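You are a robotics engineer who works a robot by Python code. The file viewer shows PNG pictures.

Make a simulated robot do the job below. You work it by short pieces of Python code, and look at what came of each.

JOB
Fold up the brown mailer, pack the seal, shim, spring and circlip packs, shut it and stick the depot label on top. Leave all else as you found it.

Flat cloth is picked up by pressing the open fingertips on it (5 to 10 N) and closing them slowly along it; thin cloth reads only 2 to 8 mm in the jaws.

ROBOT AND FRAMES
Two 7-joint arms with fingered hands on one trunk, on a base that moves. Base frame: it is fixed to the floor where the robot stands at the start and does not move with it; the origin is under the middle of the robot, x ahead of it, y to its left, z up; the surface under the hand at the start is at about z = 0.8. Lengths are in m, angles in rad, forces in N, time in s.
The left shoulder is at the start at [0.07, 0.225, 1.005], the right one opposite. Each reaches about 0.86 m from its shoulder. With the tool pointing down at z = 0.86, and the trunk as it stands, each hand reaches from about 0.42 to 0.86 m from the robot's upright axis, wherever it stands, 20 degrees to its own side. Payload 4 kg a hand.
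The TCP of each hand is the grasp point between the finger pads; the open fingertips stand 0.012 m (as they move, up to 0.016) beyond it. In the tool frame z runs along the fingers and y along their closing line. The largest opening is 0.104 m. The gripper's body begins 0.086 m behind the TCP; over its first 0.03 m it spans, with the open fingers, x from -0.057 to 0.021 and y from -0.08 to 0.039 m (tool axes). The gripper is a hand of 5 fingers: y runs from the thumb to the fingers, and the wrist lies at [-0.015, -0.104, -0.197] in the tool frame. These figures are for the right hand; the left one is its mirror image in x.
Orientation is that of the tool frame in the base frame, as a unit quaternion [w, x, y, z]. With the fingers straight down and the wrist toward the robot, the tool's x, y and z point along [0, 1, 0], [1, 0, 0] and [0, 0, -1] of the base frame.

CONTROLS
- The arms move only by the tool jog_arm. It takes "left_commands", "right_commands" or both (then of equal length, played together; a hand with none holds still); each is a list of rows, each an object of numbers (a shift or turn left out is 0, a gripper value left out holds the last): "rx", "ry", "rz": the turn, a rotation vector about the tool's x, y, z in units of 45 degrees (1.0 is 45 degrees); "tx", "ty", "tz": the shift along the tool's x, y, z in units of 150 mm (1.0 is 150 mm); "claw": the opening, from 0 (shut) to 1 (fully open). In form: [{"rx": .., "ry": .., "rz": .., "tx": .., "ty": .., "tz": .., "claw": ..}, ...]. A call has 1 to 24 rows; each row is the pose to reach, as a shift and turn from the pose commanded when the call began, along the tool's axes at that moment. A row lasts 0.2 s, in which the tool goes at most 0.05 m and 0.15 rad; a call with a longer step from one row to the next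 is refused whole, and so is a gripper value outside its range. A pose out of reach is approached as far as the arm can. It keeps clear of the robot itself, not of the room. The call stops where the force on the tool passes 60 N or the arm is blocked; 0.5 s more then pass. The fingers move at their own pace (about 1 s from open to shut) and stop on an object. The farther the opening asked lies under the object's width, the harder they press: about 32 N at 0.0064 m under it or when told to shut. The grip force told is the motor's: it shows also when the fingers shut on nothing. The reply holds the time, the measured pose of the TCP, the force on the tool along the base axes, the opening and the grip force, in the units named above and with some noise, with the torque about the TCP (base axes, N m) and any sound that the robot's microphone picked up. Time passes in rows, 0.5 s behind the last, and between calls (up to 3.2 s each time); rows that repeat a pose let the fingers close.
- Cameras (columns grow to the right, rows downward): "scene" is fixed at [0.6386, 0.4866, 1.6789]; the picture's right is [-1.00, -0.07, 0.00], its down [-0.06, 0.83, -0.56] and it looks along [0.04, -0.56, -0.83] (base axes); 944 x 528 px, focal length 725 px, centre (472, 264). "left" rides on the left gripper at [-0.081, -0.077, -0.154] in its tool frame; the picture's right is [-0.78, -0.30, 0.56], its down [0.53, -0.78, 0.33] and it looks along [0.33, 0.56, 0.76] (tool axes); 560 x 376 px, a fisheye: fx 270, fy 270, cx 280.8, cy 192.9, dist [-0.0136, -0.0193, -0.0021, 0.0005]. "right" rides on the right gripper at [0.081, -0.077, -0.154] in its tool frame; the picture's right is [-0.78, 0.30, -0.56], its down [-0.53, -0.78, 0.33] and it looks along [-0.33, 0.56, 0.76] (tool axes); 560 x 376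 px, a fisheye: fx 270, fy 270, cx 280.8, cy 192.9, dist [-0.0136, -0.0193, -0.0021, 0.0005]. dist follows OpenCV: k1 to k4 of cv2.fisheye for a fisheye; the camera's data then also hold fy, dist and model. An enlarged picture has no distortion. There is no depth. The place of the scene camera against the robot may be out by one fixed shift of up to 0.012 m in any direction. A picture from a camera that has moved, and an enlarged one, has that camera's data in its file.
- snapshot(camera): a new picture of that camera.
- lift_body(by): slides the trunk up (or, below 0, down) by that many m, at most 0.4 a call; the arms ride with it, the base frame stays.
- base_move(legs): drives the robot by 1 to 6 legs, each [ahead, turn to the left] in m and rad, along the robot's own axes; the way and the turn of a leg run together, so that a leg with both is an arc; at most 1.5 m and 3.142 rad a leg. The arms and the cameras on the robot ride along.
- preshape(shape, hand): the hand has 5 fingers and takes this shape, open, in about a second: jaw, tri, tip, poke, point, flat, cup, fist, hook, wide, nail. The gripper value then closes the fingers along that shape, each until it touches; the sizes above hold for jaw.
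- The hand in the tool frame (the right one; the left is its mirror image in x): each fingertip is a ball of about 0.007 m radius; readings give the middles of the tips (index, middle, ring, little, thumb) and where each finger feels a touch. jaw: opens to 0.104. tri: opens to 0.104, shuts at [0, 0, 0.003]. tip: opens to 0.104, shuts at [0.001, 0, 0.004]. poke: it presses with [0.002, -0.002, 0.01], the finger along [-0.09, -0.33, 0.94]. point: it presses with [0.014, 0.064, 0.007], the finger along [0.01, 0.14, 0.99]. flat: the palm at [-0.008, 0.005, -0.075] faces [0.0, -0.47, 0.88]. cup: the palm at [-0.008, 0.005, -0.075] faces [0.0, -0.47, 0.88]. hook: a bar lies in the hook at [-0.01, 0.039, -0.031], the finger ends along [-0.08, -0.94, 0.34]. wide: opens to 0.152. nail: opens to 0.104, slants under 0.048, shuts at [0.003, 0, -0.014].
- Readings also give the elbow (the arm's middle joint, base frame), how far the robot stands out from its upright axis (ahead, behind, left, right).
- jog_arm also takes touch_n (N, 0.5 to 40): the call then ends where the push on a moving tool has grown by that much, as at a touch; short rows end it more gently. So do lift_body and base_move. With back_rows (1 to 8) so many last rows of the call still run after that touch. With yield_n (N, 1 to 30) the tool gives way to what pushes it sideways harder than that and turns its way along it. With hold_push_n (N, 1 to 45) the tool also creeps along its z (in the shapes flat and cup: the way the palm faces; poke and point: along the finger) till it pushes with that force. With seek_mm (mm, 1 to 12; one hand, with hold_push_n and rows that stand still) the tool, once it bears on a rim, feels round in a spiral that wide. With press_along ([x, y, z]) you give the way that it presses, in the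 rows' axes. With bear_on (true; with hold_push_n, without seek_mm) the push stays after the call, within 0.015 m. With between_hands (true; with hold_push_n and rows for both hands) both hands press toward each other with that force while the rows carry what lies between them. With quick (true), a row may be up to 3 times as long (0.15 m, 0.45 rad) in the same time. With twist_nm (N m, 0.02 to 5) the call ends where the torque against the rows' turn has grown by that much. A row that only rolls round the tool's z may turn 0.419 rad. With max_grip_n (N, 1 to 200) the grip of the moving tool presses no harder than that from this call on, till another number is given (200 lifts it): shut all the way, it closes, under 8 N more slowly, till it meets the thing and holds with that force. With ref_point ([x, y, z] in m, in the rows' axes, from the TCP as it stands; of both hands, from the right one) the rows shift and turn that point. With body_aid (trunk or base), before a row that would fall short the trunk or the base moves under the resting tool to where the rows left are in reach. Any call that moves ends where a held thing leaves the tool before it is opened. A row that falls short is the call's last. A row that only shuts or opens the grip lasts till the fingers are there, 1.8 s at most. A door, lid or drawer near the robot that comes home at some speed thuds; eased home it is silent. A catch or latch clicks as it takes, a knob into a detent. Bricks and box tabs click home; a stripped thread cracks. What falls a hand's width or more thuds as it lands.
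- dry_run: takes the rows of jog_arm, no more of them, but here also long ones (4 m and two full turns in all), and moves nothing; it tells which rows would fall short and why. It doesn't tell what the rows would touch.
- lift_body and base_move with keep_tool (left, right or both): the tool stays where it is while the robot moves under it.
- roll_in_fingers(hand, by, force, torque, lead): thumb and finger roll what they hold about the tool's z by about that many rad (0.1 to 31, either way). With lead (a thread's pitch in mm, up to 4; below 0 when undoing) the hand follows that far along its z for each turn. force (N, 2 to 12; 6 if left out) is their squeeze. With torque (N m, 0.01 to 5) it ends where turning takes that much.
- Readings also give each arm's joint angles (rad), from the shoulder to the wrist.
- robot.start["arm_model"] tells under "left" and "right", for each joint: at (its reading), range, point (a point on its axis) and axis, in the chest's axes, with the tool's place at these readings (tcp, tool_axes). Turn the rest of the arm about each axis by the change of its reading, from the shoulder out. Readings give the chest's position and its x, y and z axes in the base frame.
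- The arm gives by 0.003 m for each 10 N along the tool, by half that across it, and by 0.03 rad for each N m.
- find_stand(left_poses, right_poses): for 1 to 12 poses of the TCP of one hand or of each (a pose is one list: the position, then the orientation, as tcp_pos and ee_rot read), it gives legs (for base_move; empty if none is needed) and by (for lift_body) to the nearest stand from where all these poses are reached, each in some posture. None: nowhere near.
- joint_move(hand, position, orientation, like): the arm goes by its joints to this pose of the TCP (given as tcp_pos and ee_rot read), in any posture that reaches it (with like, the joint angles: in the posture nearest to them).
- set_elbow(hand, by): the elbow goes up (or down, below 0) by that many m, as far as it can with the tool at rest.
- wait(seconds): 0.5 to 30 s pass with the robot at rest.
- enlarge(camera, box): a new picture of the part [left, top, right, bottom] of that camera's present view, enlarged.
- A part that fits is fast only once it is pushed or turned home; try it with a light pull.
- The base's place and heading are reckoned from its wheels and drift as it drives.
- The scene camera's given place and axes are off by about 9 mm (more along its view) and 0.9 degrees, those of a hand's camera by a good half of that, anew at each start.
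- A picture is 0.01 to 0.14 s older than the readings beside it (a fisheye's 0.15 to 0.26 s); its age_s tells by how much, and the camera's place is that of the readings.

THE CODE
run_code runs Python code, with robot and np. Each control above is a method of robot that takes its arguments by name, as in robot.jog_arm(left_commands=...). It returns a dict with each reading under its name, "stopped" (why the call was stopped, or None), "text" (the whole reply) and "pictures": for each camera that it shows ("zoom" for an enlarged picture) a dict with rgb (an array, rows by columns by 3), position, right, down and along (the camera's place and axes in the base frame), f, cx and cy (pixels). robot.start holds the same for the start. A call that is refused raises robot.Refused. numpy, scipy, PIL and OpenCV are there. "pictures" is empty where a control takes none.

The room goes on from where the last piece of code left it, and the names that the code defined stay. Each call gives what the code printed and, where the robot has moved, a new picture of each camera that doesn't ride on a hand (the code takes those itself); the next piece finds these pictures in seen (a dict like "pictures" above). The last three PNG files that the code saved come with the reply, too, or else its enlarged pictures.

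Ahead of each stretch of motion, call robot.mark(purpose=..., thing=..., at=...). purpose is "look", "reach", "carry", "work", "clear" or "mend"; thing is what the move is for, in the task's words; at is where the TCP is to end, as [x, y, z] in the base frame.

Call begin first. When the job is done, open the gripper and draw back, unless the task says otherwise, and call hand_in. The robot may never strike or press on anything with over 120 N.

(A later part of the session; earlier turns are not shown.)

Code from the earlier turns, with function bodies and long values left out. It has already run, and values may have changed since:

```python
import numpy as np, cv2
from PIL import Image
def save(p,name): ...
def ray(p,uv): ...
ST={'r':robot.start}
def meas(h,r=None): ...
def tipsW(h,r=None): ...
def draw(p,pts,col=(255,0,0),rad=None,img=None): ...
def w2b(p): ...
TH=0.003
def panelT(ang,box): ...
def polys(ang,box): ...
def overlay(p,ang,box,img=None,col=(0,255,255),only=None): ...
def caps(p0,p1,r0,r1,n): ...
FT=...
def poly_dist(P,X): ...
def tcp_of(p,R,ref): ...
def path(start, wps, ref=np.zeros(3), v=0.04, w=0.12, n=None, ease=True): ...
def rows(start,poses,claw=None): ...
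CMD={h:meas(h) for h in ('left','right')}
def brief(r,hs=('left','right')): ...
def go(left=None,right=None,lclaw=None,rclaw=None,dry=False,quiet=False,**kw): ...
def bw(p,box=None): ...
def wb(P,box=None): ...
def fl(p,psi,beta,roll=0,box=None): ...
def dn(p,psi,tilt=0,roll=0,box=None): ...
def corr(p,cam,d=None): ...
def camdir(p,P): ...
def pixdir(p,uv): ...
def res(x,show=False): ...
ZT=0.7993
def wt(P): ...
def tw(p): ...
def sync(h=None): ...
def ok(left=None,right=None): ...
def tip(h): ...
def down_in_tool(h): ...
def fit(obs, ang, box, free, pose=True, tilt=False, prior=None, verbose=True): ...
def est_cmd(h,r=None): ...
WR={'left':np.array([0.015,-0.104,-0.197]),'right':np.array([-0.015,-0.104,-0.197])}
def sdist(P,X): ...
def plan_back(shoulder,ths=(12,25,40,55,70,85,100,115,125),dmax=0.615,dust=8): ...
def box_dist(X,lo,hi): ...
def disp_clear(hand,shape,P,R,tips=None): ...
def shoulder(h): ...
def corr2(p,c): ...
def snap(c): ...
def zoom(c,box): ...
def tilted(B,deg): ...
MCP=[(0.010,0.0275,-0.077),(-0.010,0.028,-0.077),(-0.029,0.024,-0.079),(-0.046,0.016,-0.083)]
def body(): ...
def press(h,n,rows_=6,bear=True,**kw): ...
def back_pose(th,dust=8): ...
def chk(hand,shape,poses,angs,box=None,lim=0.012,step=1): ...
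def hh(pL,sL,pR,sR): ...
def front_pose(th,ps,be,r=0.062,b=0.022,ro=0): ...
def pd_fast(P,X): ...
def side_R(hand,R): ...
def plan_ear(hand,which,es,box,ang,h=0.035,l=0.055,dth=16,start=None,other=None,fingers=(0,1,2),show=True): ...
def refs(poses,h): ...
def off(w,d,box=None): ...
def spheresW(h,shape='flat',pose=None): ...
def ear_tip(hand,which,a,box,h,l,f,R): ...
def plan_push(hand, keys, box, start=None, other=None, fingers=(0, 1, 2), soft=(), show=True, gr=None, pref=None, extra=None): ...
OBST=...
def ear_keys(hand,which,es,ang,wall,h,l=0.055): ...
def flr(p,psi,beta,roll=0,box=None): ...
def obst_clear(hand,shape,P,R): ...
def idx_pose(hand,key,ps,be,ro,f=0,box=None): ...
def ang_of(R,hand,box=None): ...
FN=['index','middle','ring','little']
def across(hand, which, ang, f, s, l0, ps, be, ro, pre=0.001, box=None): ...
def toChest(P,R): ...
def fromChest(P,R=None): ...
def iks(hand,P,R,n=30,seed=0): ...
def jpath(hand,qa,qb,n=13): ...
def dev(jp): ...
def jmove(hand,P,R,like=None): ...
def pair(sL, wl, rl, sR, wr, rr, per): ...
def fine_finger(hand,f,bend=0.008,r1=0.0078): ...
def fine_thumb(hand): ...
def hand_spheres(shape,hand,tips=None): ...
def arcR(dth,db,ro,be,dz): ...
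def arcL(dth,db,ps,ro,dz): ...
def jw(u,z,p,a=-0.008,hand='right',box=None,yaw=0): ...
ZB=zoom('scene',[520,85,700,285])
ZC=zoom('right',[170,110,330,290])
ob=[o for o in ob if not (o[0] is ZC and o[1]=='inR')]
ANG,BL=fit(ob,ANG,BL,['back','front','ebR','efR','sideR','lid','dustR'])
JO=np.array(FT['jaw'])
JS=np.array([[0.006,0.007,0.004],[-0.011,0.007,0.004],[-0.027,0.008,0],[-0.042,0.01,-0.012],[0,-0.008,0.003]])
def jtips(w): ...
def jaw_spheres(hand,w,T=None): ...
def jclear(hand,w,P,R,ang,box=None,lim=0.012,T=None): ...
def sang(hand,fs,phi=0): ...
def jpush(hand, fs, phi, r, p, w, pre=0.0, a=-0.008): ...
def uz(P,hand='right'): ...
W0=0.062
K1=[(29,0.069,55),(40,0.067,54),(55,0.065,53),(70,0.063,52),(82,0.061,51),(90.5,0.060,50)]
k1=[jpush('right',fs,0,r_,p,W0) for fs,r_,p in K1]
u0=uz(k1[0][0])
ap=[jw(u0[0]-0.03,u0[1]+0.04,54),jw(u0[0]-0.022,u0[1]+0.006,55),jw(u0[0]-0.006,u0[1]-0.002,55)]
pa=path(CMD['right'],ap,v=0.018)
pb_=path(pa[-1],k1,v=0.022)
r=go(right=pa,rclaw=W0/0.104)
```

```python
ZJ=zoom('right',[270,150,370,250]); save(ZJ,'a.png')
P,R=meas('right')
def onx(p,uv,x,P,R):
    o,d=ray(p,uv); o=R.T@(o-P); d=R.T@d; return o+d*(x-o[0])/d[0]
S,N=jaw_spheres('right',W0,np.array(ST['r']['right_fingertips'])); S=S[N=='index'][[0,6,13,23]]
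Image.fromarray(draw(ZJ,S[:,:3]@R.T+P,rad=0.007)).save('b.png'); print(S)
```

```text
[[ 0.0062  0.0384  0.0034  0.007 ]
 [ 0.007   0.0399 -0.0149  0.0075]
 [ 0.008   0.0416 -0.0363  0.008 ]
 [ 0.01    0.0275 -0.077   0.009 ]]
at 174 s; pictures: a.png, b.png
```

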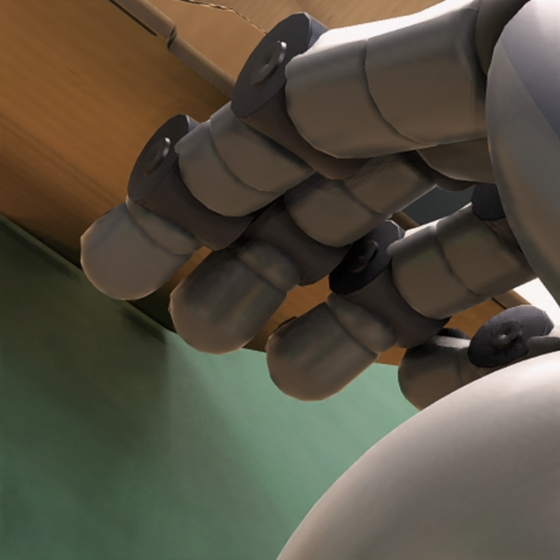

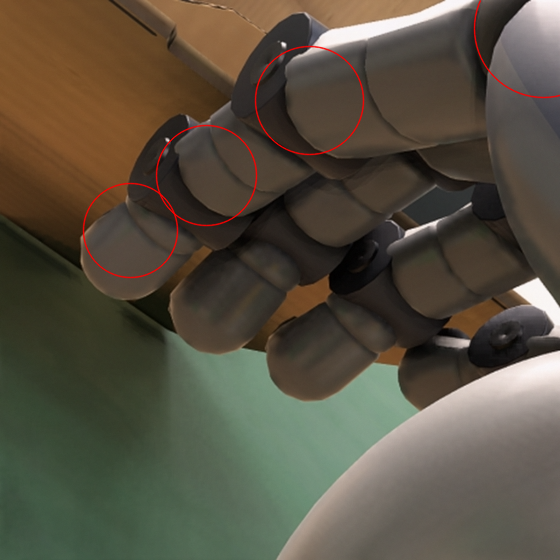

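```python
def jtips(w):
    s=np.clip(w/0.104,0,1); T=JS+(JO-JS)*s; T[:4,1]+=0.0008*np.sin(np.pi*s); return T
def jaw_spheres(hand,w,T=None):
    T=jtips(w) if T is None else T; S,N=body(); S=[np.array(s) for s in S]
    for f,n in enumerate(FN):
        m=np.array(MCP[f]); d=T[f]-m; nn=np.array([0,d[2],-d[1]]); nn/=np.linalg.norm(nn); k=np.linalg.norm(d)/0.082; pip=m+d*0.53+nn*0.012*k; dip=m+d*0.81+nn*0.0062*k
        c=caps(T[f],dip,0.007,0.0075,6)+caps(dip,pip,0.0075,0.008,8)+caps(pip,m,0.008,0.009,10); S+=[np.array(s) for s in c]; N+=[n]*len(c)
    m=np.array([0.004,-0.044+(T[4][1]+0.06)*0.35,-0.043]); c=caps(T[4],m,0.0075,0.010,12)+caps(m,(0.006,-0.03,-0.09),0.012,0.017,6); S+=[np.array(s) for s in c]; N+=['thumb']*len(c); S=np.array(S)
    if hand=='left': S[:,0]*=-1
    return S,np.array(N)
K1=[(29,0.069,55),(40,0.065,54),(55,0.062,53),(70,0.061,52),(82,0.060,51),(90.5,0.060,50)]
k1=[jpush('right',fs,0,r_,p,W0,pre=0.001) for fs,r_,p in K1]
for (fs,r_,p),k_ in zip(K1,k1): print(fs,uz(k_[0]),jclear('right',W0,*k_,sang('right',fs),lim=0.02))
pb_=path(CMD['right'],k1,v=0.018); print(len(pb_))
robot.mark(purpose='work',thing='right side wall of the mailer',at=pb_[-1][0].round(3).tolist())
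if ok(right=pb_): r=go(right=pb_)
brief(r,('left',)); print([uz(p) for p in tipsW('right')])
save(zoom('right',[100,40,420,330]),'a.png'); ZB=zoom('scene',[500,85,720,305]); Image.fromarray(overlay(ZB,sang('right',90.5),BL,only=['base','inR','sideR','front'])).save('b.png')
```

```text
29 [-0.1828  0.0426 -0.008 ] {'inR': 'middle -1', 'table': 'thumb 11', 'ob3': 'wrist 25'}
40 [-0.1634  0.0688 -0.008 ] {'inR': 'middle -1'}
55 [-0.1303  0.0993 -0.008 ] {'inR': 'middle -1'}
70 [-0.0918  0.1203 -0.008 ] {'inR': 'middle -1'}
82 [-0.061   0.1279 -0.008 ] {'inR': 'middle -1'}
90.5 [-0.0385  0.1299 -0.008 ] {'inR': 'middle -1'}
13
t 177.2 stopped: None
  right tcp [ 0.4851 -0.1807  0.9274] F [0.4, -0.5, -0.8] T [0.01, -0.02, -0.01] w 0.0612 gf 0.1 err [-0.9 -0.5 -1.8] rot [0.2 0.2 0.3] q [ 1.49  0.52 -2.06  1.31  0.19  0.92  1.08]
  > left_still pressing with: 12
  > left_touch: [-, -, -, [0.0518, 0.0361, -0.0637], [-0.0357, 0.0421, -0.0483]]
  > right_touch: [-, [-0.0116, 0.0552, -0.0032], -, -, -]
  > right joints allow a turn about the tool's z of: [4.363, -6.283]
t 177.2 stopped: None
  left tcp [0.5475 0.1142 0.8177] F [0.1, 0.1, 10.7] T [-0.34, -0.23, -0.01] w 0.0959 gf 0.2 err [ 1.3 -0.9  2. ] rot [-0.8 -0.8 -0.2] q [ 0.87  1.07 -1.24  1.32 -0.82  1.17  1.57]
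  > left_still pressing with: 12
  > left_touch: [-, -, -, [0.0518, 0.0361, -0.0637], [-0.0357, 0.0421, -0.0483]]
  > right_touch: [-, [-0.0116, 0.0552, -0.0032], -, -, -]
  > right joints allow a turn about the tool's z of: [4.363, -6.283]
[array([-0.0077,  0.1503, -0.015 ]), array([-0.0083,  0.149 ,  0.0025]), array([-0.0091,  0.1532,  0.0194]), array([-0.0148,  0.1635,  0.0331]), array([-0.0673,  0.1003, -0.0093])]
at 177 s; pictures: scene, a.png, b.png
```

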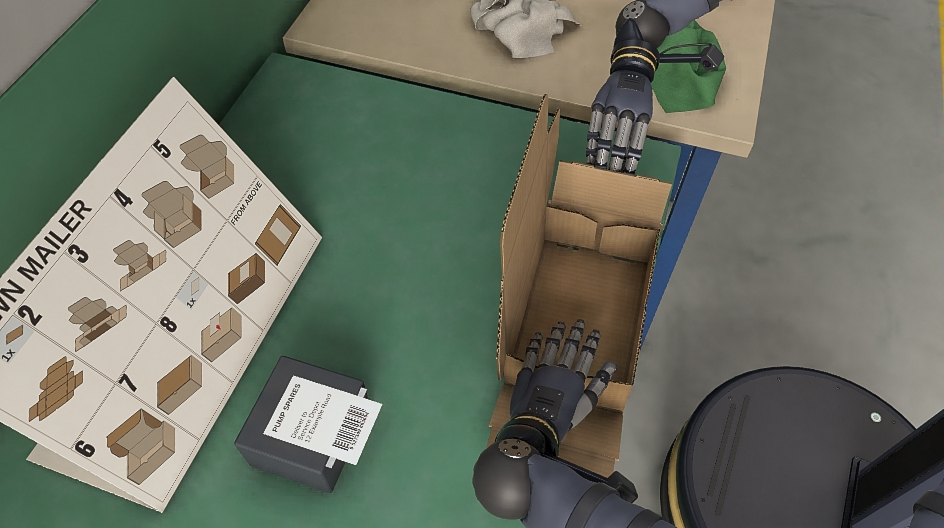

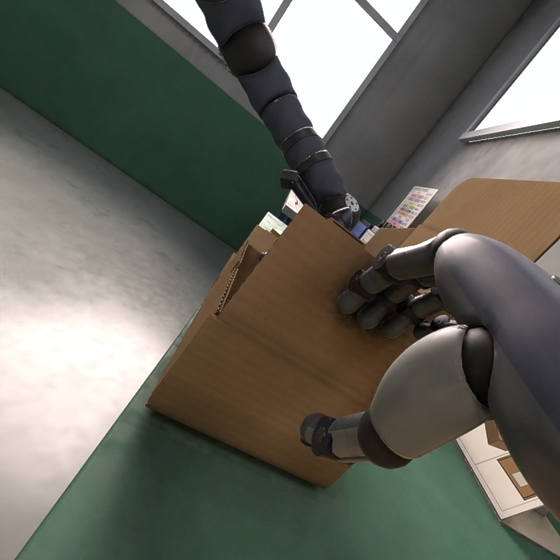

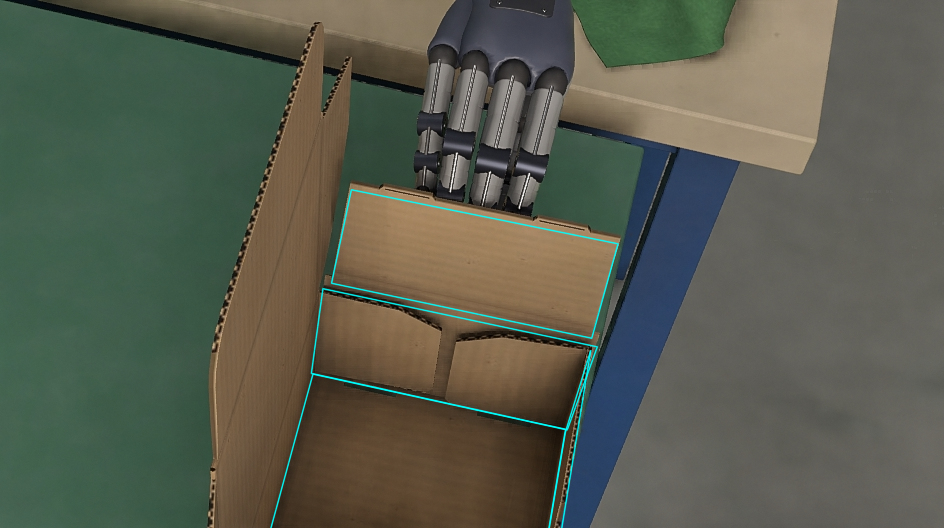

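```python
ZA=zoom('scene',[470,90,770,420])
save(ZA,'a.png'); save(ZB,'b.png'); ZJ=zoom('right',[270,150,370,250]); save(ZJ,'c.png')
```

```text
at 177 s; pictures: a.png, b.png, c.png
```

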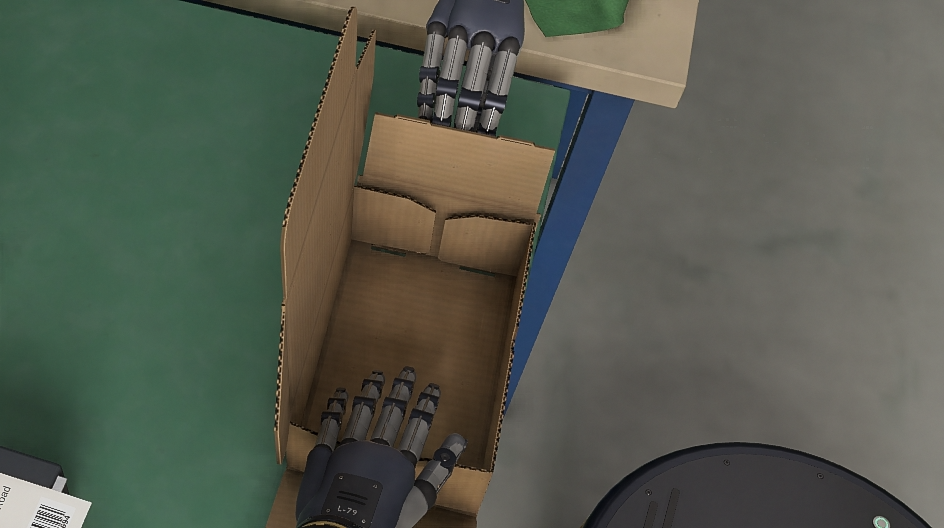

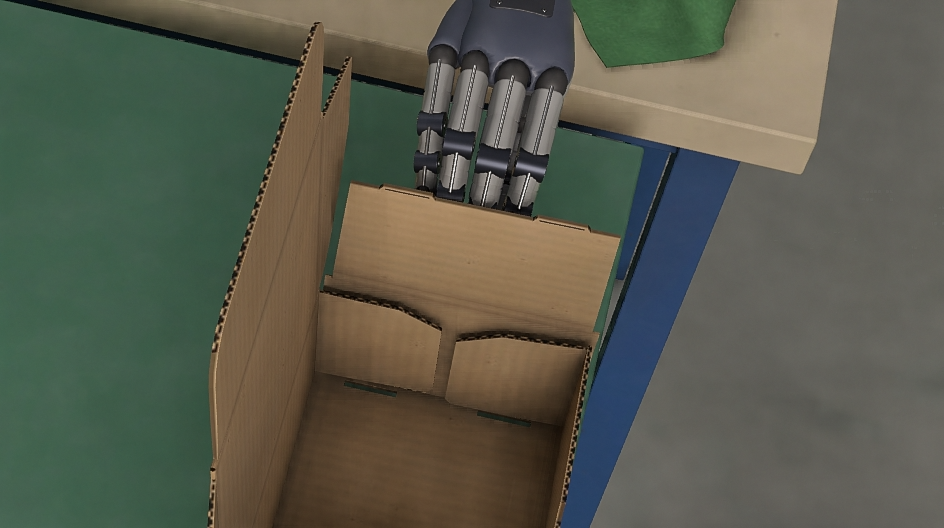

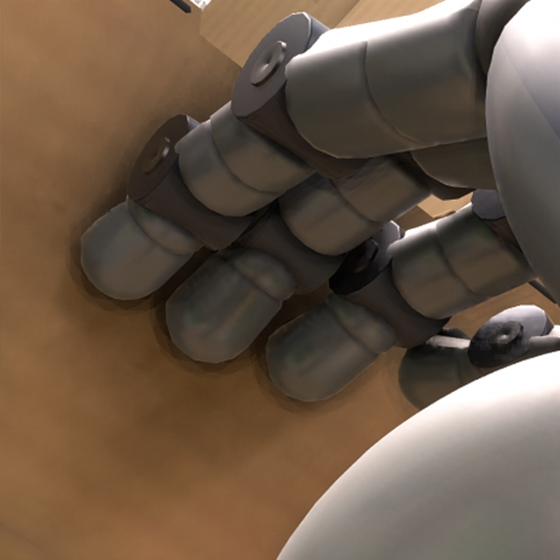

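```python
ZC=zoom('right',[100,40,420,330])
ob=[(ZB,'base',(0.057,-0.1123),(344,384)),(ZB,'base',(0.025,-0.1123),(396,394)),(ZB,'base',(-0.025,-0.1123),(478,413)),(ZB,'base',(-0.057,-0.1123),(530,424)),
(ZB,'front',(-0.1605,-0.1165,.0015),(590,346)),(ZA,'front',(-0.1605,0.1165,.0015),(493,470)),(ZB,'ebR',(0.1594,-0.1155,.0015),(321,291)),(ZA,'ebL',(0.1594,0.1155,.0015),(291,424)),
(ZB,'ebR',(0.1424,-0.1877,.0015),(440,329)),(ZB,'efR',(-0.1424,-0.1877,.0015),(456,340)),(ZB,'inR',(0.0707,-0.2893,.0015),(350,184)),(ZB,'inR',(-0.0707,-0.2893,.0015),(620,238)),(ZB,'sideR',(0.0787,-0.2022,.0015),(326,277)),(ZB,'sideR',(-0.0787,-0.2022,.0015),(599,336)),
(ZB,'dustR',(0.2779,-0.1813,.0015),(349,58)),(ZB,'lid',(0.3113,-0.1076,.0015),(324,112)),(ZB,'lid',(0.3113,0.1076,.0015),(213,468)),
(ZC,'sideR',(-0.0787,-0.1185,0),(146,404)),(ZC,'sideR',(0.0787,-0.1185,0),(327,488)),(ZC,'sideR',(-0.0787,-0.2022,0),(214,314)),(ZC,'inR',(-0.0707,-0.2893,0),(304,205))]
A2,B2=fit(ob,sang('right',90),BL,['back','front','ebR','efR','sideR','inR','lid'],tilt=True)
print(wb(bw([0,0.1185,0],B2),BL),wb(bw([0,-0.1185,0],B2),BL),wb(bw([0.078,0,0],B2),BL),wb(bw([-0.078,0,0],B2),BL))
Image.fromarray(overlay(ZC,A2,B2,only=['sideR','inR','front'])).save('a.png')
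```

```text
fit [  0.5262  -0.0272 -11.5259   0.0039  -0.0436  -1.4551  90.0175  92.247   86.8915  89.5332  86.2826   6.123   -4.3826] ['back', 'front', 'ebR', 'efR', 'sideR', 'inR', 'lid'] res mm [1.  0.6 1.  0.3 0.7 0.8 0.3 2.  1.2 1.1 0.4 1.1 1.4 0.7 1.  1.9 1.2 1.  1.6 2.5 0.4] table [0.0795 0.3728 0.0039]
[0.0006 0.1194 0.0009] [ 0.0008 -0.1175  0.0069] [0.0787 0.001  0.004 ] [-0.0773  0.0009  0.0038]
at 177 s; pictures: a.png
```

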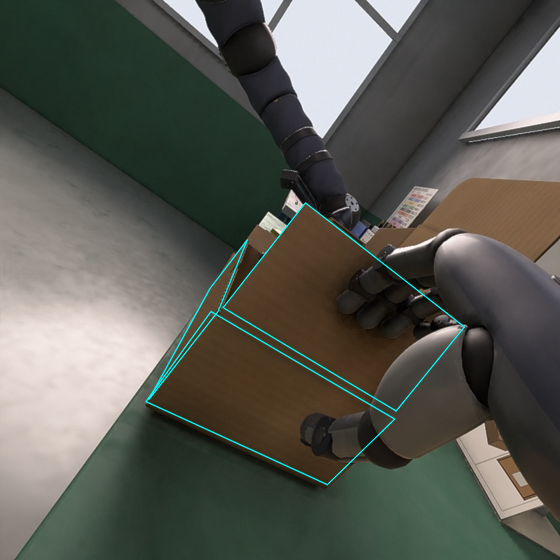

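```python
BL={**BL,'C':np.r_[B2['C'][:2],ZT]+BL['R']@[0,-0.0004,0]}; ANG.update(back=90,front=91.5,lid=-3,ebR=89,efR=90)
def roll_key(hand,phi,r,zT,uT=-0.0098,a=-0.008,gap=0.0083):
    f=np.radians(phi); cr=np.array([0.0065*np.sin(f/2),0.0852+0.0065*np.cos(f/2)])
    F=cr+r*np.array([np.sin(f),np.cos(f)])+gap*np.array([-np.cos(f),np.sin(f)]); T=np.array([uT,zT]); d=F-T; L=np.linalg.norm(d); y=d/L; p=90-np.degrees(np.arctan2(y[1],y[0]))
    zax=np.array([np.cos(np.radians(p)),-np.sin(np.radians(p))]); c=(F+T)/2-0.0033*zax
    return jw(c[0],c[1],p,a=a,hand=hand),L-0.016,p
K2=[(15,0.053,50),(30,0.051,50),(50,0.049,50),(70,0.047,50)]
k2=[jpush('right',90.5,ph,r_,p,W0,pre=0.001) for ph,r_,p in K2]
k90,w90,p90=roll_key('right',90,0.046,0.048); print(w90,p90); k2.append(k90)
for ph,k_ in zip([15,30,50,70,90],k2): print(ph,uz(k_[0]),jclear('right',W0,*k_,sang('right',90.5,ph),lim=0.015),uz(k_[0]+k_[1]@jtips(W0)[4]))
print(uz(CMD['right'][0]))
for ph,r_,zT in [(110,0.044,0.047),(130,0.0425,0.046),(150,0.041,0.0455),(165,0.040,0.045),(180,0.040,0.045)]:
    k_,w_,p_=roll_key('right',ph,r_,zT); print(ph,uz(k_[0]),round(w_,4),round(p_,1),jclear('right',w_,*k_,sang('right',90,ph),lim=0.012),hh(meas('left'),'flat',k_,'jaw'))
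p2=path(CMD['right'],k2,v=0.012); print(len(p2),ok(right=p2))
```

```text
0.062468649282019395 50.325669743677445
15 [-0.0237  0.1228 -0.008 ] {'inR': 'middle -1'} [-0.052   0.0959 -0.008 ]
30 [-0.0104  0.1173 -0.008 ] {'inR': 'middle -1'} [-0.0387  0.0904 -0.008 ]
50 [ 0.0043  0.1061 -0.008 ] {'inR': 'middle -1'} [-0.024   0.0792 -0.008 ]
70 [ 0.014   0.0914 -0.008 ] {'ebR': 'thumb 12', 'efR': 'thumb 8', 'sideR': 'thumb 6', 'inR': 'middle -1'} [-0.0143  0.0644 -0.008 ]
90 [ 0.0183  0.0756 -0.008 ] {'ebR': 'thumb 9', 'efR': 'thumb 4', 'sideR': 'thumb 2', 'inR': 'middle -1'} [-0.0102  0.0488 -0.008 ]
[-0.039   0.1299 -0.0087]
110 [ 0.0182  0.0672 -0.008 ] 0.0527 59.7 {'ebR': 'thumb 9', 'efR': 'thumb 4', 'sideR': 'thumb 1', 'inR': 'middle -1'} middle-middle 85
130 [ 0.0158  0.0596 -0.008 ] 0.0415 68.6 {'ebR': 'thumb 9', 'efR': 'thumb 4', 'sideR': 'thumb 1', 'inR': 'middle -1'} middle-middle 81
150 [ 0.0113  0.0537 -0.008 ] 0.0289 77.1 {'ebR': 'thumb 9', 'efR': 'thumb 4', 'sideR': 'thumb 1', 'inR': 'middle -1'} middle-middle 82
165 [ 0.0071  0.0506 -0.008 ] 0.0189 82.5 {'ebR': 'thumb 9', 'efR': 'thumb 4', 'sideR': 'thumb 1', 'stripR': 'little 12', 'inR': 'middle -1'} middle-middle 85
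180 [ 0.0025  0.0484 -0.008 ] 0.0086 89.5 {'ebR': 'middle 4', 'efR': 'index 3', 'sideR': 'thumb 1', 'stripR': 'little 9', 'inR': 'index -1'} middle-middle 87
10 True
at 177 s; pictures: scene
```

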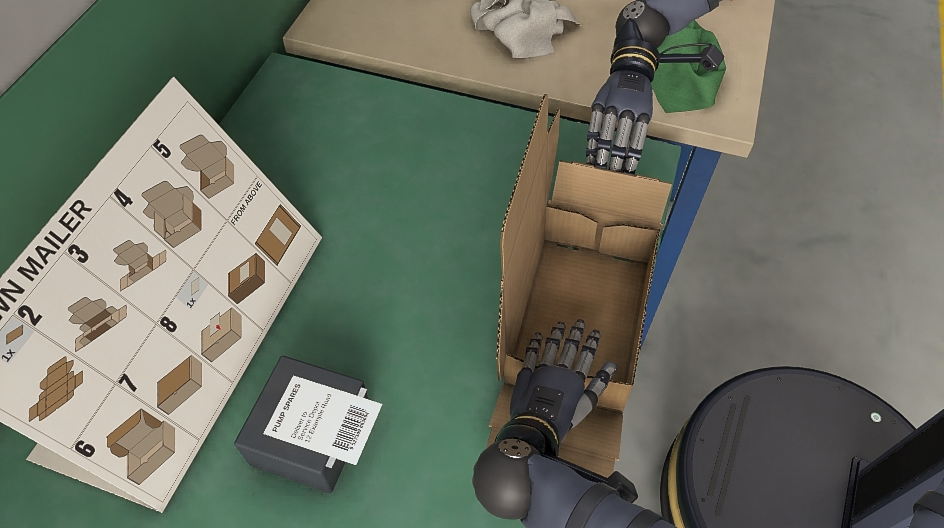

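```python
p2=path(CMD['right'],k2,v=0.010)
robot.mark(purpose='work',thing='right inner wall of the mailer',at=p2[-1][0].round(3).tolist())
r=go(right=p2); brief(r,('left',)); print([uz(p) for p in tipsW('right')])
save(zoom('right',[100,40,420,330]),'a.png'); ZB=zoom('scene',[500,150,720,400]); save(ZB,'c.png'); Image.fromarray(overlay(ZB,sang('right',90.5,90),BL,only=['base','inR','sideR','front'])).save('b.png')
```

```text
t 179.9 stopped: None
  right tcp [ 0.4988 -0.1258  0.8745] F [0.0, -0.6, 2.1] T [0.12, -0.01, -0.02] w 0.0622 gf 0.0 err [ 0.6 -1.7 -0.4] rot [ 0.7 -0.   0.2] q [ 1.37  0.37 -2.04  1.19  0.22  0.86  1.01]
  > left_still pressing with: 12
  > left_touch: [-, -, -, [0.0531, 0.0355, -0.0631], [-0.0358, 0.0419, -0.0481]]
  > right_touch: [[0.0058, 0.0349, 0.0093], [-0.0131, 0.0391, 0.0122], -, -, -]
  > right joints allow a turn about the tool's z of: [4.014, -4.538]
t 179.9 stopped: None
  left tcp [0.5446 0.1136 0.8185] F [-0.5, -1.3, 11.4] T [-0.21, -0.18, -0.09] w 0.0959 gf 0.1 err [-1.6 -1.5  2.8] rot [-0.8 -0.8 -0.6] q [ 0.88  1.07 -1.24  1.32 -0.82  1.17  1.57]
  > left_still pressing with: 12
  > left_touch: [-, -, -, [0.0531, 0.0355, -0.0631], [-0.0358, 0.0419, -0.0481]]
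  > right_touch: [[0.0058, 0.0349, 0.0093], [-0.0131, 0.0391, 0.0122], -, -, -]
  > right joints allow a turn about the tool's z of: [4.014, -4.538]
[array([ 0.0482,  0.0975, -0.0134]), array([0.0498, 0.0977, 0.0035]), array([0.0468, 0.1004, 0.0211]), array([0.041 , 0.1107, 0.0348]), array([-0.0112,  0.0473, -0.0075])]
at 180 s; pictures: scene, a.png, c.png, b.png
```

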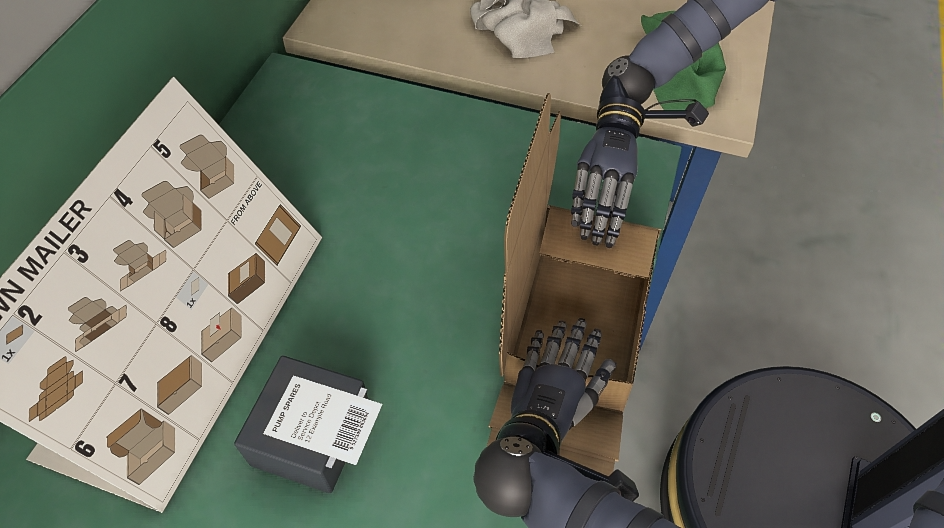

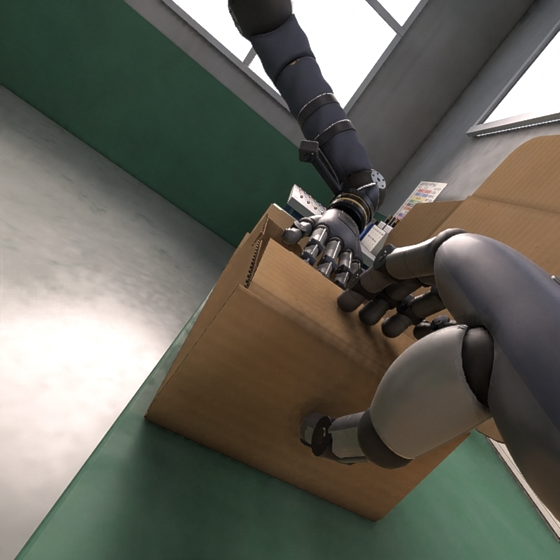

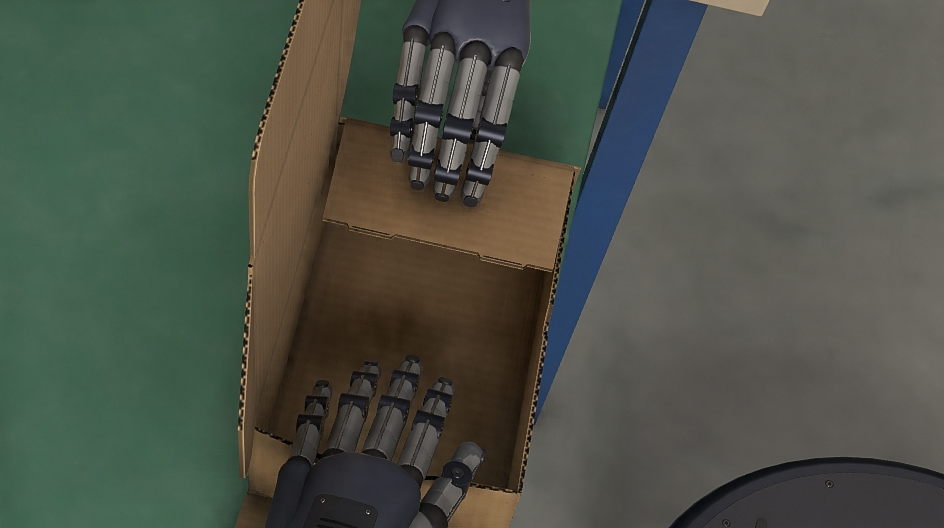

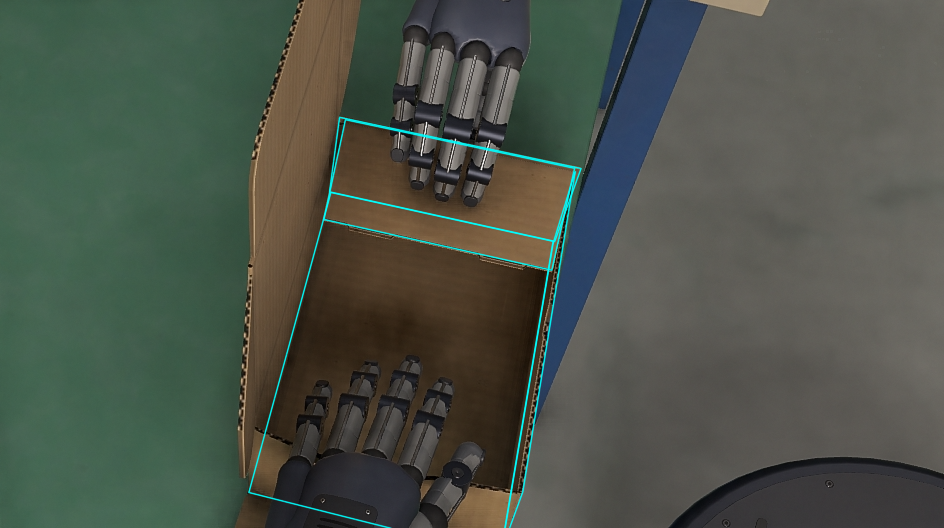

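```python
def roll_rows(hand,phis):
    out=[];ws=[]
    for ph in phis:
        k_,w_,p_=roll_key(hand,ph,np.interp(ph,[90,110,130,150,165,180],[0.046,0.044,0.0425,0.041,0.040,0.040]),np.interp(ph,[90,110,130,165],[0.048,0.047,0.046,0.045]),uT=-0.0092); out.append(k_); ws.append(w_)
    return out,np.array(ws)
p3,ws=roll_rows('right',[98,106,114,122,130,138,146,154,161]); print(ws.round(4))
robot.mark(purpose='work',thing='right inner wall of the mailer',at=p3[-1][0].round(3).tolist())
if ok(right=p3): r=go(right=p3,rclaw=ws/0.104,max_grip_n=15,touch_n=12)
brief(r,('left',)); print([uz(p) for p in tipsW('right')])
save(zoom('right',[100,40,420,330]),'a.png'); ZB=zoom('scene',[520,185,690,305]); save(ZB,'c.png'); Image.fromarray(overlay(ZB,sang('right',90.5,161),BL,only=['inR','sideR','front'])).save('b.png')
```

```text
[0.0583 0.0543 0.0501 0.0457 0.041  0.036  0.0309 0.0257 0.021 ]
t 182.2 stopped: None
  right tcp [ 0.4984 -0.1326  0.8496] F [0.1, 2.1, -0.3] T [0.03, -0.01, 0.0] w 0.0349 gf 8.1 err [ 2.2  1.1 -1. ] rot [ 0.5  0.1 -0.3] q [ 1.68  0.18 -2.35  1.32 -0.02  0.57  1.44]
  > left_still pressing with: 12
  > left_touch: [-, -, -, [0.0505, 0.0342, -0.062], [-0.0336, 0.0421, -0.0474]]
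  > right_touch: [[0.0063, 0.0198, 0.0047], [-0.0115, 0.0188, 0.0047], -, -, [0.0011, -0.0105, 0.0031]]
  > right joints allow a turn about the tool's z of: [3.84, -1.92]
t 182.2 stopped: None
  left tcp [0.5449 0.1123 0.8194] F [-1.8, -4.1, 14.0] T [-0.16, -0.59, -0.26] w 0.0959 gf 0.0 err [-1.3 -2.8  3.7] rot [-0.8 -1.3 -0.7] q [ 0.87  1.07 -1.24  1.32 -0.82  1.17  1.56]
  > left_still pressing with: 12
  > left_touch: [-, -, -, [0.0505, 0.0342, -0.062], [-0.0336, 0.0421, -0.0474]]
  > right_touch: [[0.0063, 0.0198, 0.0047], [-0.0115, 0.0188, 0.0047], -, -, [0.0011, -0.0105, 0.0031]]
  > right joints allow a turn about the tool's z of: [3.84, -1.92]
[array([ 0.0339,  0.0516, -0.0127]), array([0.0351, 0.0516, 0.0046]), array([0.0368, 0.054 , 0.0214]), array([0.0308, 0.0657, 0.0373]), array([-0.0064,  0.045 , -0.0066])]
at 183 s; pictures: scene, a.png, c.png, b.png
```

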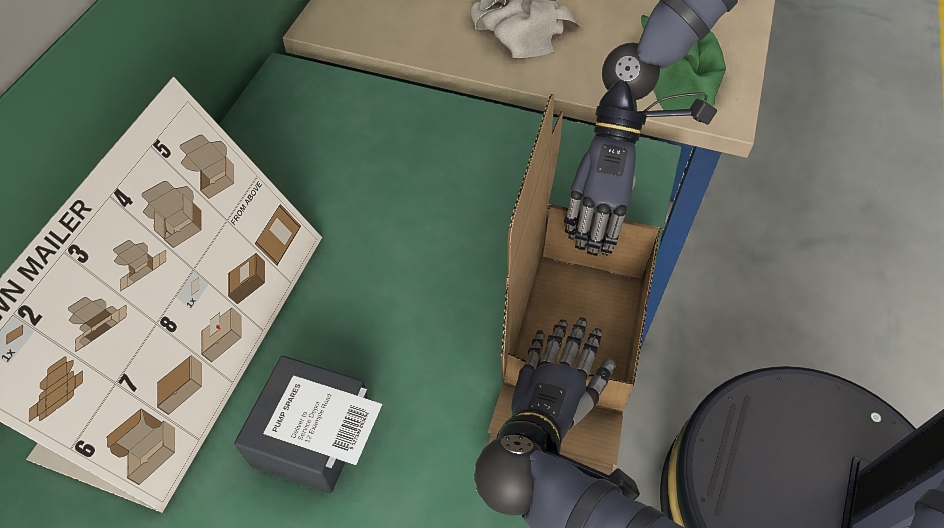

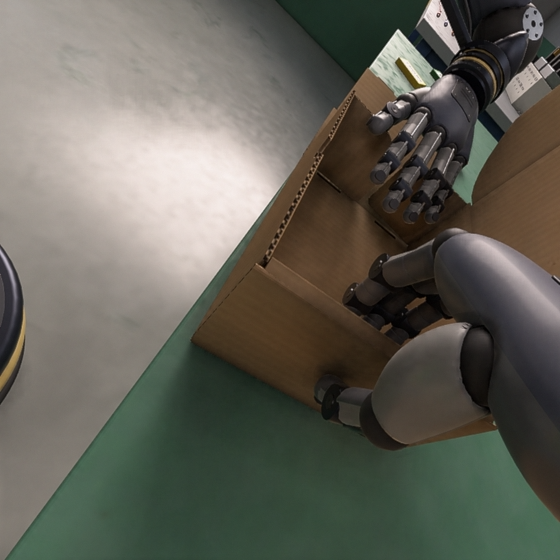

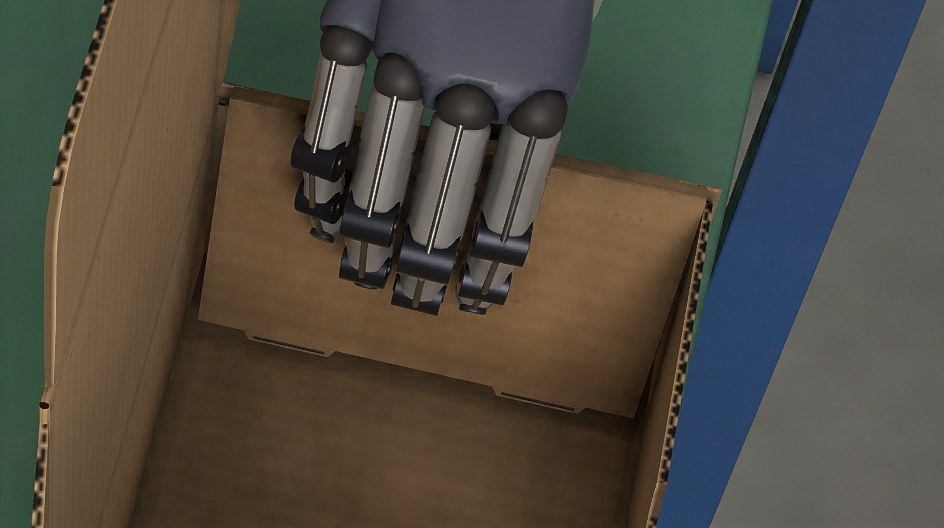

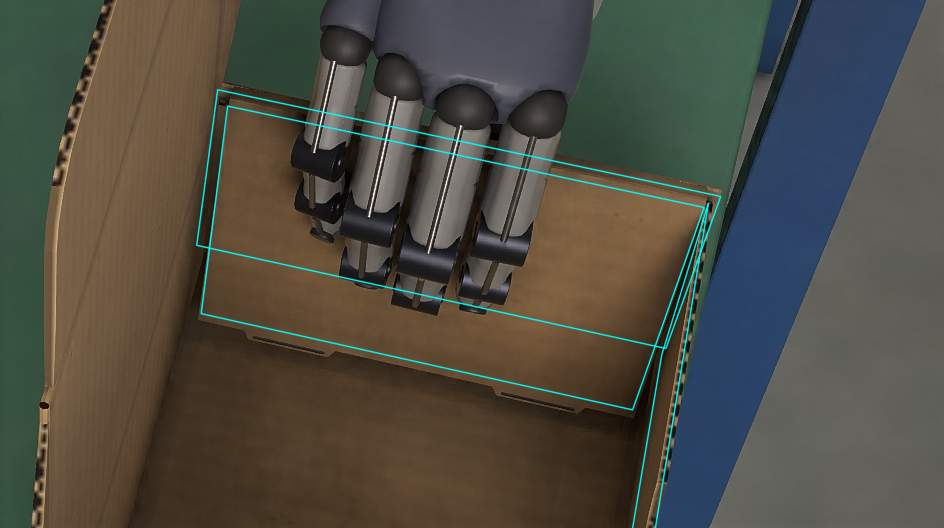

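```python
p4,ws=roll_rows('right',[167,173,180]); print(ws)
p4=p4+[p4[-1]]*3
robot.mark(purpose='work',thing='right inner wall tabs into their slots',at=p4[-1][0].round(3).tolist())
r=go(right=p4,rclaw=[0.016/0.104,0.011/0.104,0,0,0,0],max_grip_n=25)
brief(r,('left',)); print([uz(p) for p in tipsW('right')]); print(r['text'][-600:])
save(zoom('right',[150,150,420,350]),'a.png'); ZB=zoom('scene',[520,185,690,305]); save(ZB,'c.png'); save(zoom('left',[150,20,330,150]),'b.png')
```

```text
[0.017  0.0129 0.008 ]
t 184.6 stopped: None
  right tcp [ 0.4977 -0.1391  0.8465] F [2.0, 2.0, 0.6] T [0.06, 0.04, 0.02] w 0.0127 gf 25.4 err [ 2.6  0.2 -1.2] rot [ 0.6 -0.   0.1] q [ 1.75  0.1  -2.41  1.33 -0.14  0.55  1.62]
  > left_mean force: [-0.16, 0.39, 12.85]
  > left_still pressing with: 12
  > left_touch: [-, -, -, [0.0518, 0.0355, -0.0649], [-0.0342, 0.0422, -0.0489]]
  > right_mean force: [1.25, 1.23, 0.47]
  > right_touch: [[0.0057, 0.0082, 0.0024], [-0.0104, 0.0077, 0.0022], -, [-0.0431, 0.0076, -0.0136], [0.001, -0.0009, -0.0006]]
  > right joints allow a turn about the tool's z of: [2.967, -1.396]
t 184.6 stopped: None
  left tcp [0.546  0.115  0.8172] F [-0.7, -0.1, 13.3] T [-0.32, -0.1, 0.03] w 0.0959 gf 0.1 err [-0.2 -0.1  1.5] rot [-0.9 -0.3 -0.3] q [ 0.87  1.07 -1.24  1.32 -0.81  1.18  1.57]
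  > left_mean force: [-0.16, 0.39, 12.85]
  > left_still pressing with: 12
  > left_touch: [-, -, -, [0.0518, 0.0355, -0.0649], [-0.0342, 0.0422, -0.0489]]
  > right_mean force: [1.25, 1.23, 0.47]
  > right_touch: [[0.0057, 0.0082, 0.0024], [-0.0104, 0.0077, 0.0022], -, [-0.0431, 0.0076, -0.0136], [0.001, -0.0009, -0.0006]]
  > right joints allow a turn about the tool's z of: [2.967, -1.396]
[array([ 0.0164,  0.0443, -0.0117]), array([0.0171, 0.0443, 0.0052]), array([0.0187, 0.0488, 0.0217]), array([0.0161, 0.0606, 0.0378]), array([-0.0024,  0.0465, -0.0067])]
-0.0133], [0.0012, -0.006, 0.0006]]
right_touch: [[0.0057, 0.0082, 0.0024], [-0.0104, 0.0077, 0.0022], -, [-0.0431, 0.0076, -0.0136], [0.001, -0.0009, -0.0006]]
right_joint angles: [1.749, 0.103, -2.412, 1.328, -0.14, 0.552, 1.616]
right_elbow: [0.2856, -0.3701, 1.2409]
right joints allow a turn about the tool's z of: [2.967, -1.396]
trunk travel left (down, up): [-0.691, 0.249]
robot x, y, heading: [0.0024, -0.0002, -0.362]
stands out: [0.596, 0.27, 0.574, 0.321]
chest position: [-0.0014, 0.0002, 1.1954]
chest axes: [[0.9356, -0.3531, 0.0012], [0.3531, 0.9356, 0.0004], [-0.0013, 0.0001, 1.0]]
at 185 s; pictures: scene, a.png, c.png, b.png
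```

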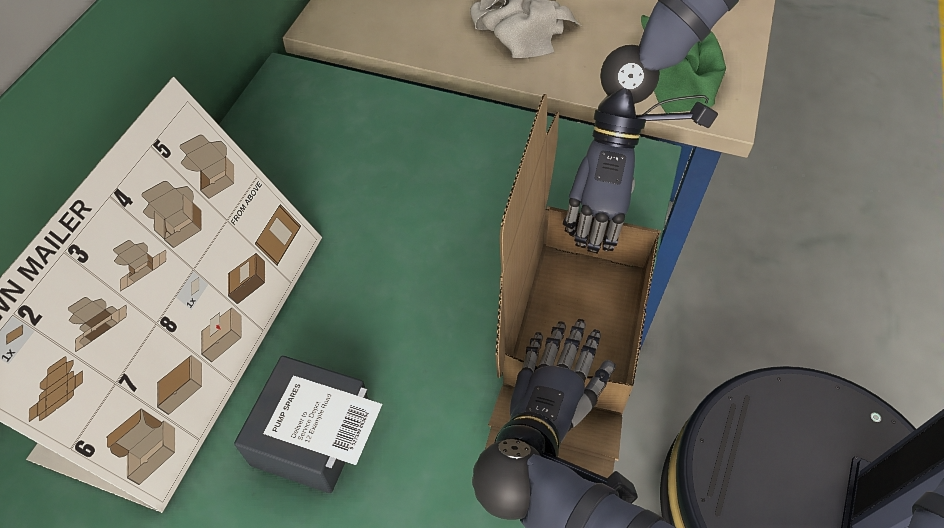

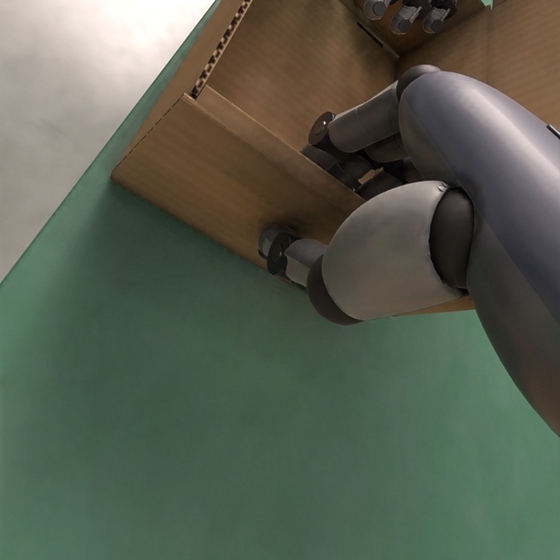

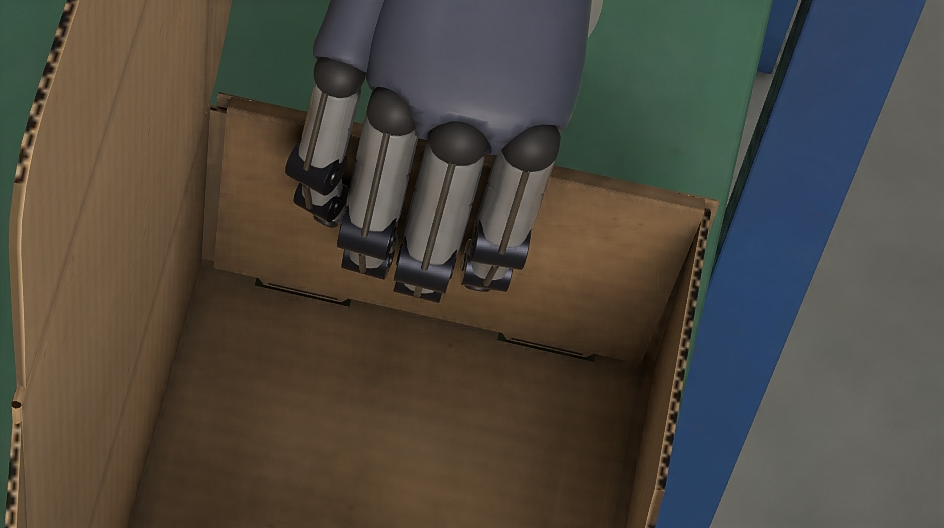

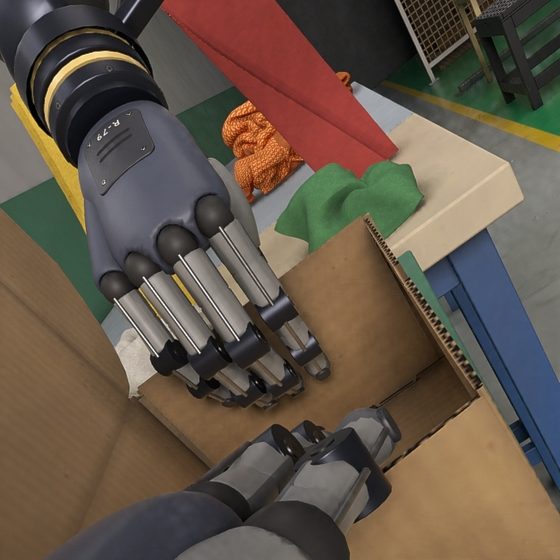

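```python
Zt0=zoom('scene',[550,235,650,285]); save(Zt0,'a.png')
P,R=CMD['right']
robot.mark(purpose='work',thing='right inner wall tabs into their slots',at=(P-[0,0,0.004]).round(3).tolist())
r=go(right=[(P,R)]*6,hold_push_n=20,press_along=down_in_tool('right'))
print([uz(p) for p in tipsW('right')]); print([l for l in r['text'].split('\n') if 'sound' in l.lower() or 'click' in l.lower()], list(r.keys()))
Zt1=zoom('scene',[550,235,650,285]); save(Zt1,'b.png'); save(zoom('right',[190,170,310,280]),'c.png')
```

```text
t 186.5 stopped: None
  right tcp [ 0.4985 -0.1397  0.8465] F [-0.5, -0.3, 21.3] T [0.07, -0.04, 0.06] w 0.0115 gf 25.4 err [0. 0. 0.] rot [0. 0. 0.] q [ 1.74  0.1  -2.41  1.32 -0.14  0.55  1.61]
  > left_mean force: [0.66, -1.1, 10.98]
  > left_still pressing with: 12
  > left_touch: [-, -, -, [0.0522, 0.0358, -0.0652], [-0.0333, 0.0421, -0.0483]]
  > right_mean force: [-0.35, 0.24, 16.58]
  > right_touch: [[0.0062, 0.0077, 0.003], [-0.0105, 0.0076, 0.0021], [-0.0269, 0.0083, -0.0011], [-0.0408, 0.0086, -0.0116], [0.0009, -0.0007, 0.0005]]
  > right joints allow a turn about the tool's z of: [3.142, -1.396]
[array([ 0.0148,  0.0453, -0.0108]), array([0.0167, 0.0445, 0.0061]), array([0.0165, 0.0488, 0.0232]), array([0.0159, 0.0601, 0.0373]), array([-0.0028,  0.0458, -0.0055])]
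[] ['stopped', 'text', 't', 'left_tcp_pos', 'left_ee_rot', 'left_force', 'left_mean force', 'left_still pressing with', 'left_torque', 'left_grip_width', 'left_grasp_force', 'left_shape', 'left_fingertips', 'left_touch', 'left_joint angles', 'left_elbow', 'right_tcp_pos', 'right_ee_rot', 'right_force', 'right_mean force', 'right_torque', 'right_grip_width', 'right_grasp_force', 'right_shape', 'right_fingertips', 'right_touch', 'right_joint angles', 'right_elbow', "right joints allow a turn about the tool's z of", 'trunk travel left (down, up)', 'robot x, y, heading', 'stands out', 'chest position', 'chest axes', 'pictures']
at 186 s; pictures: scene, a.png, b.png, c.png
```

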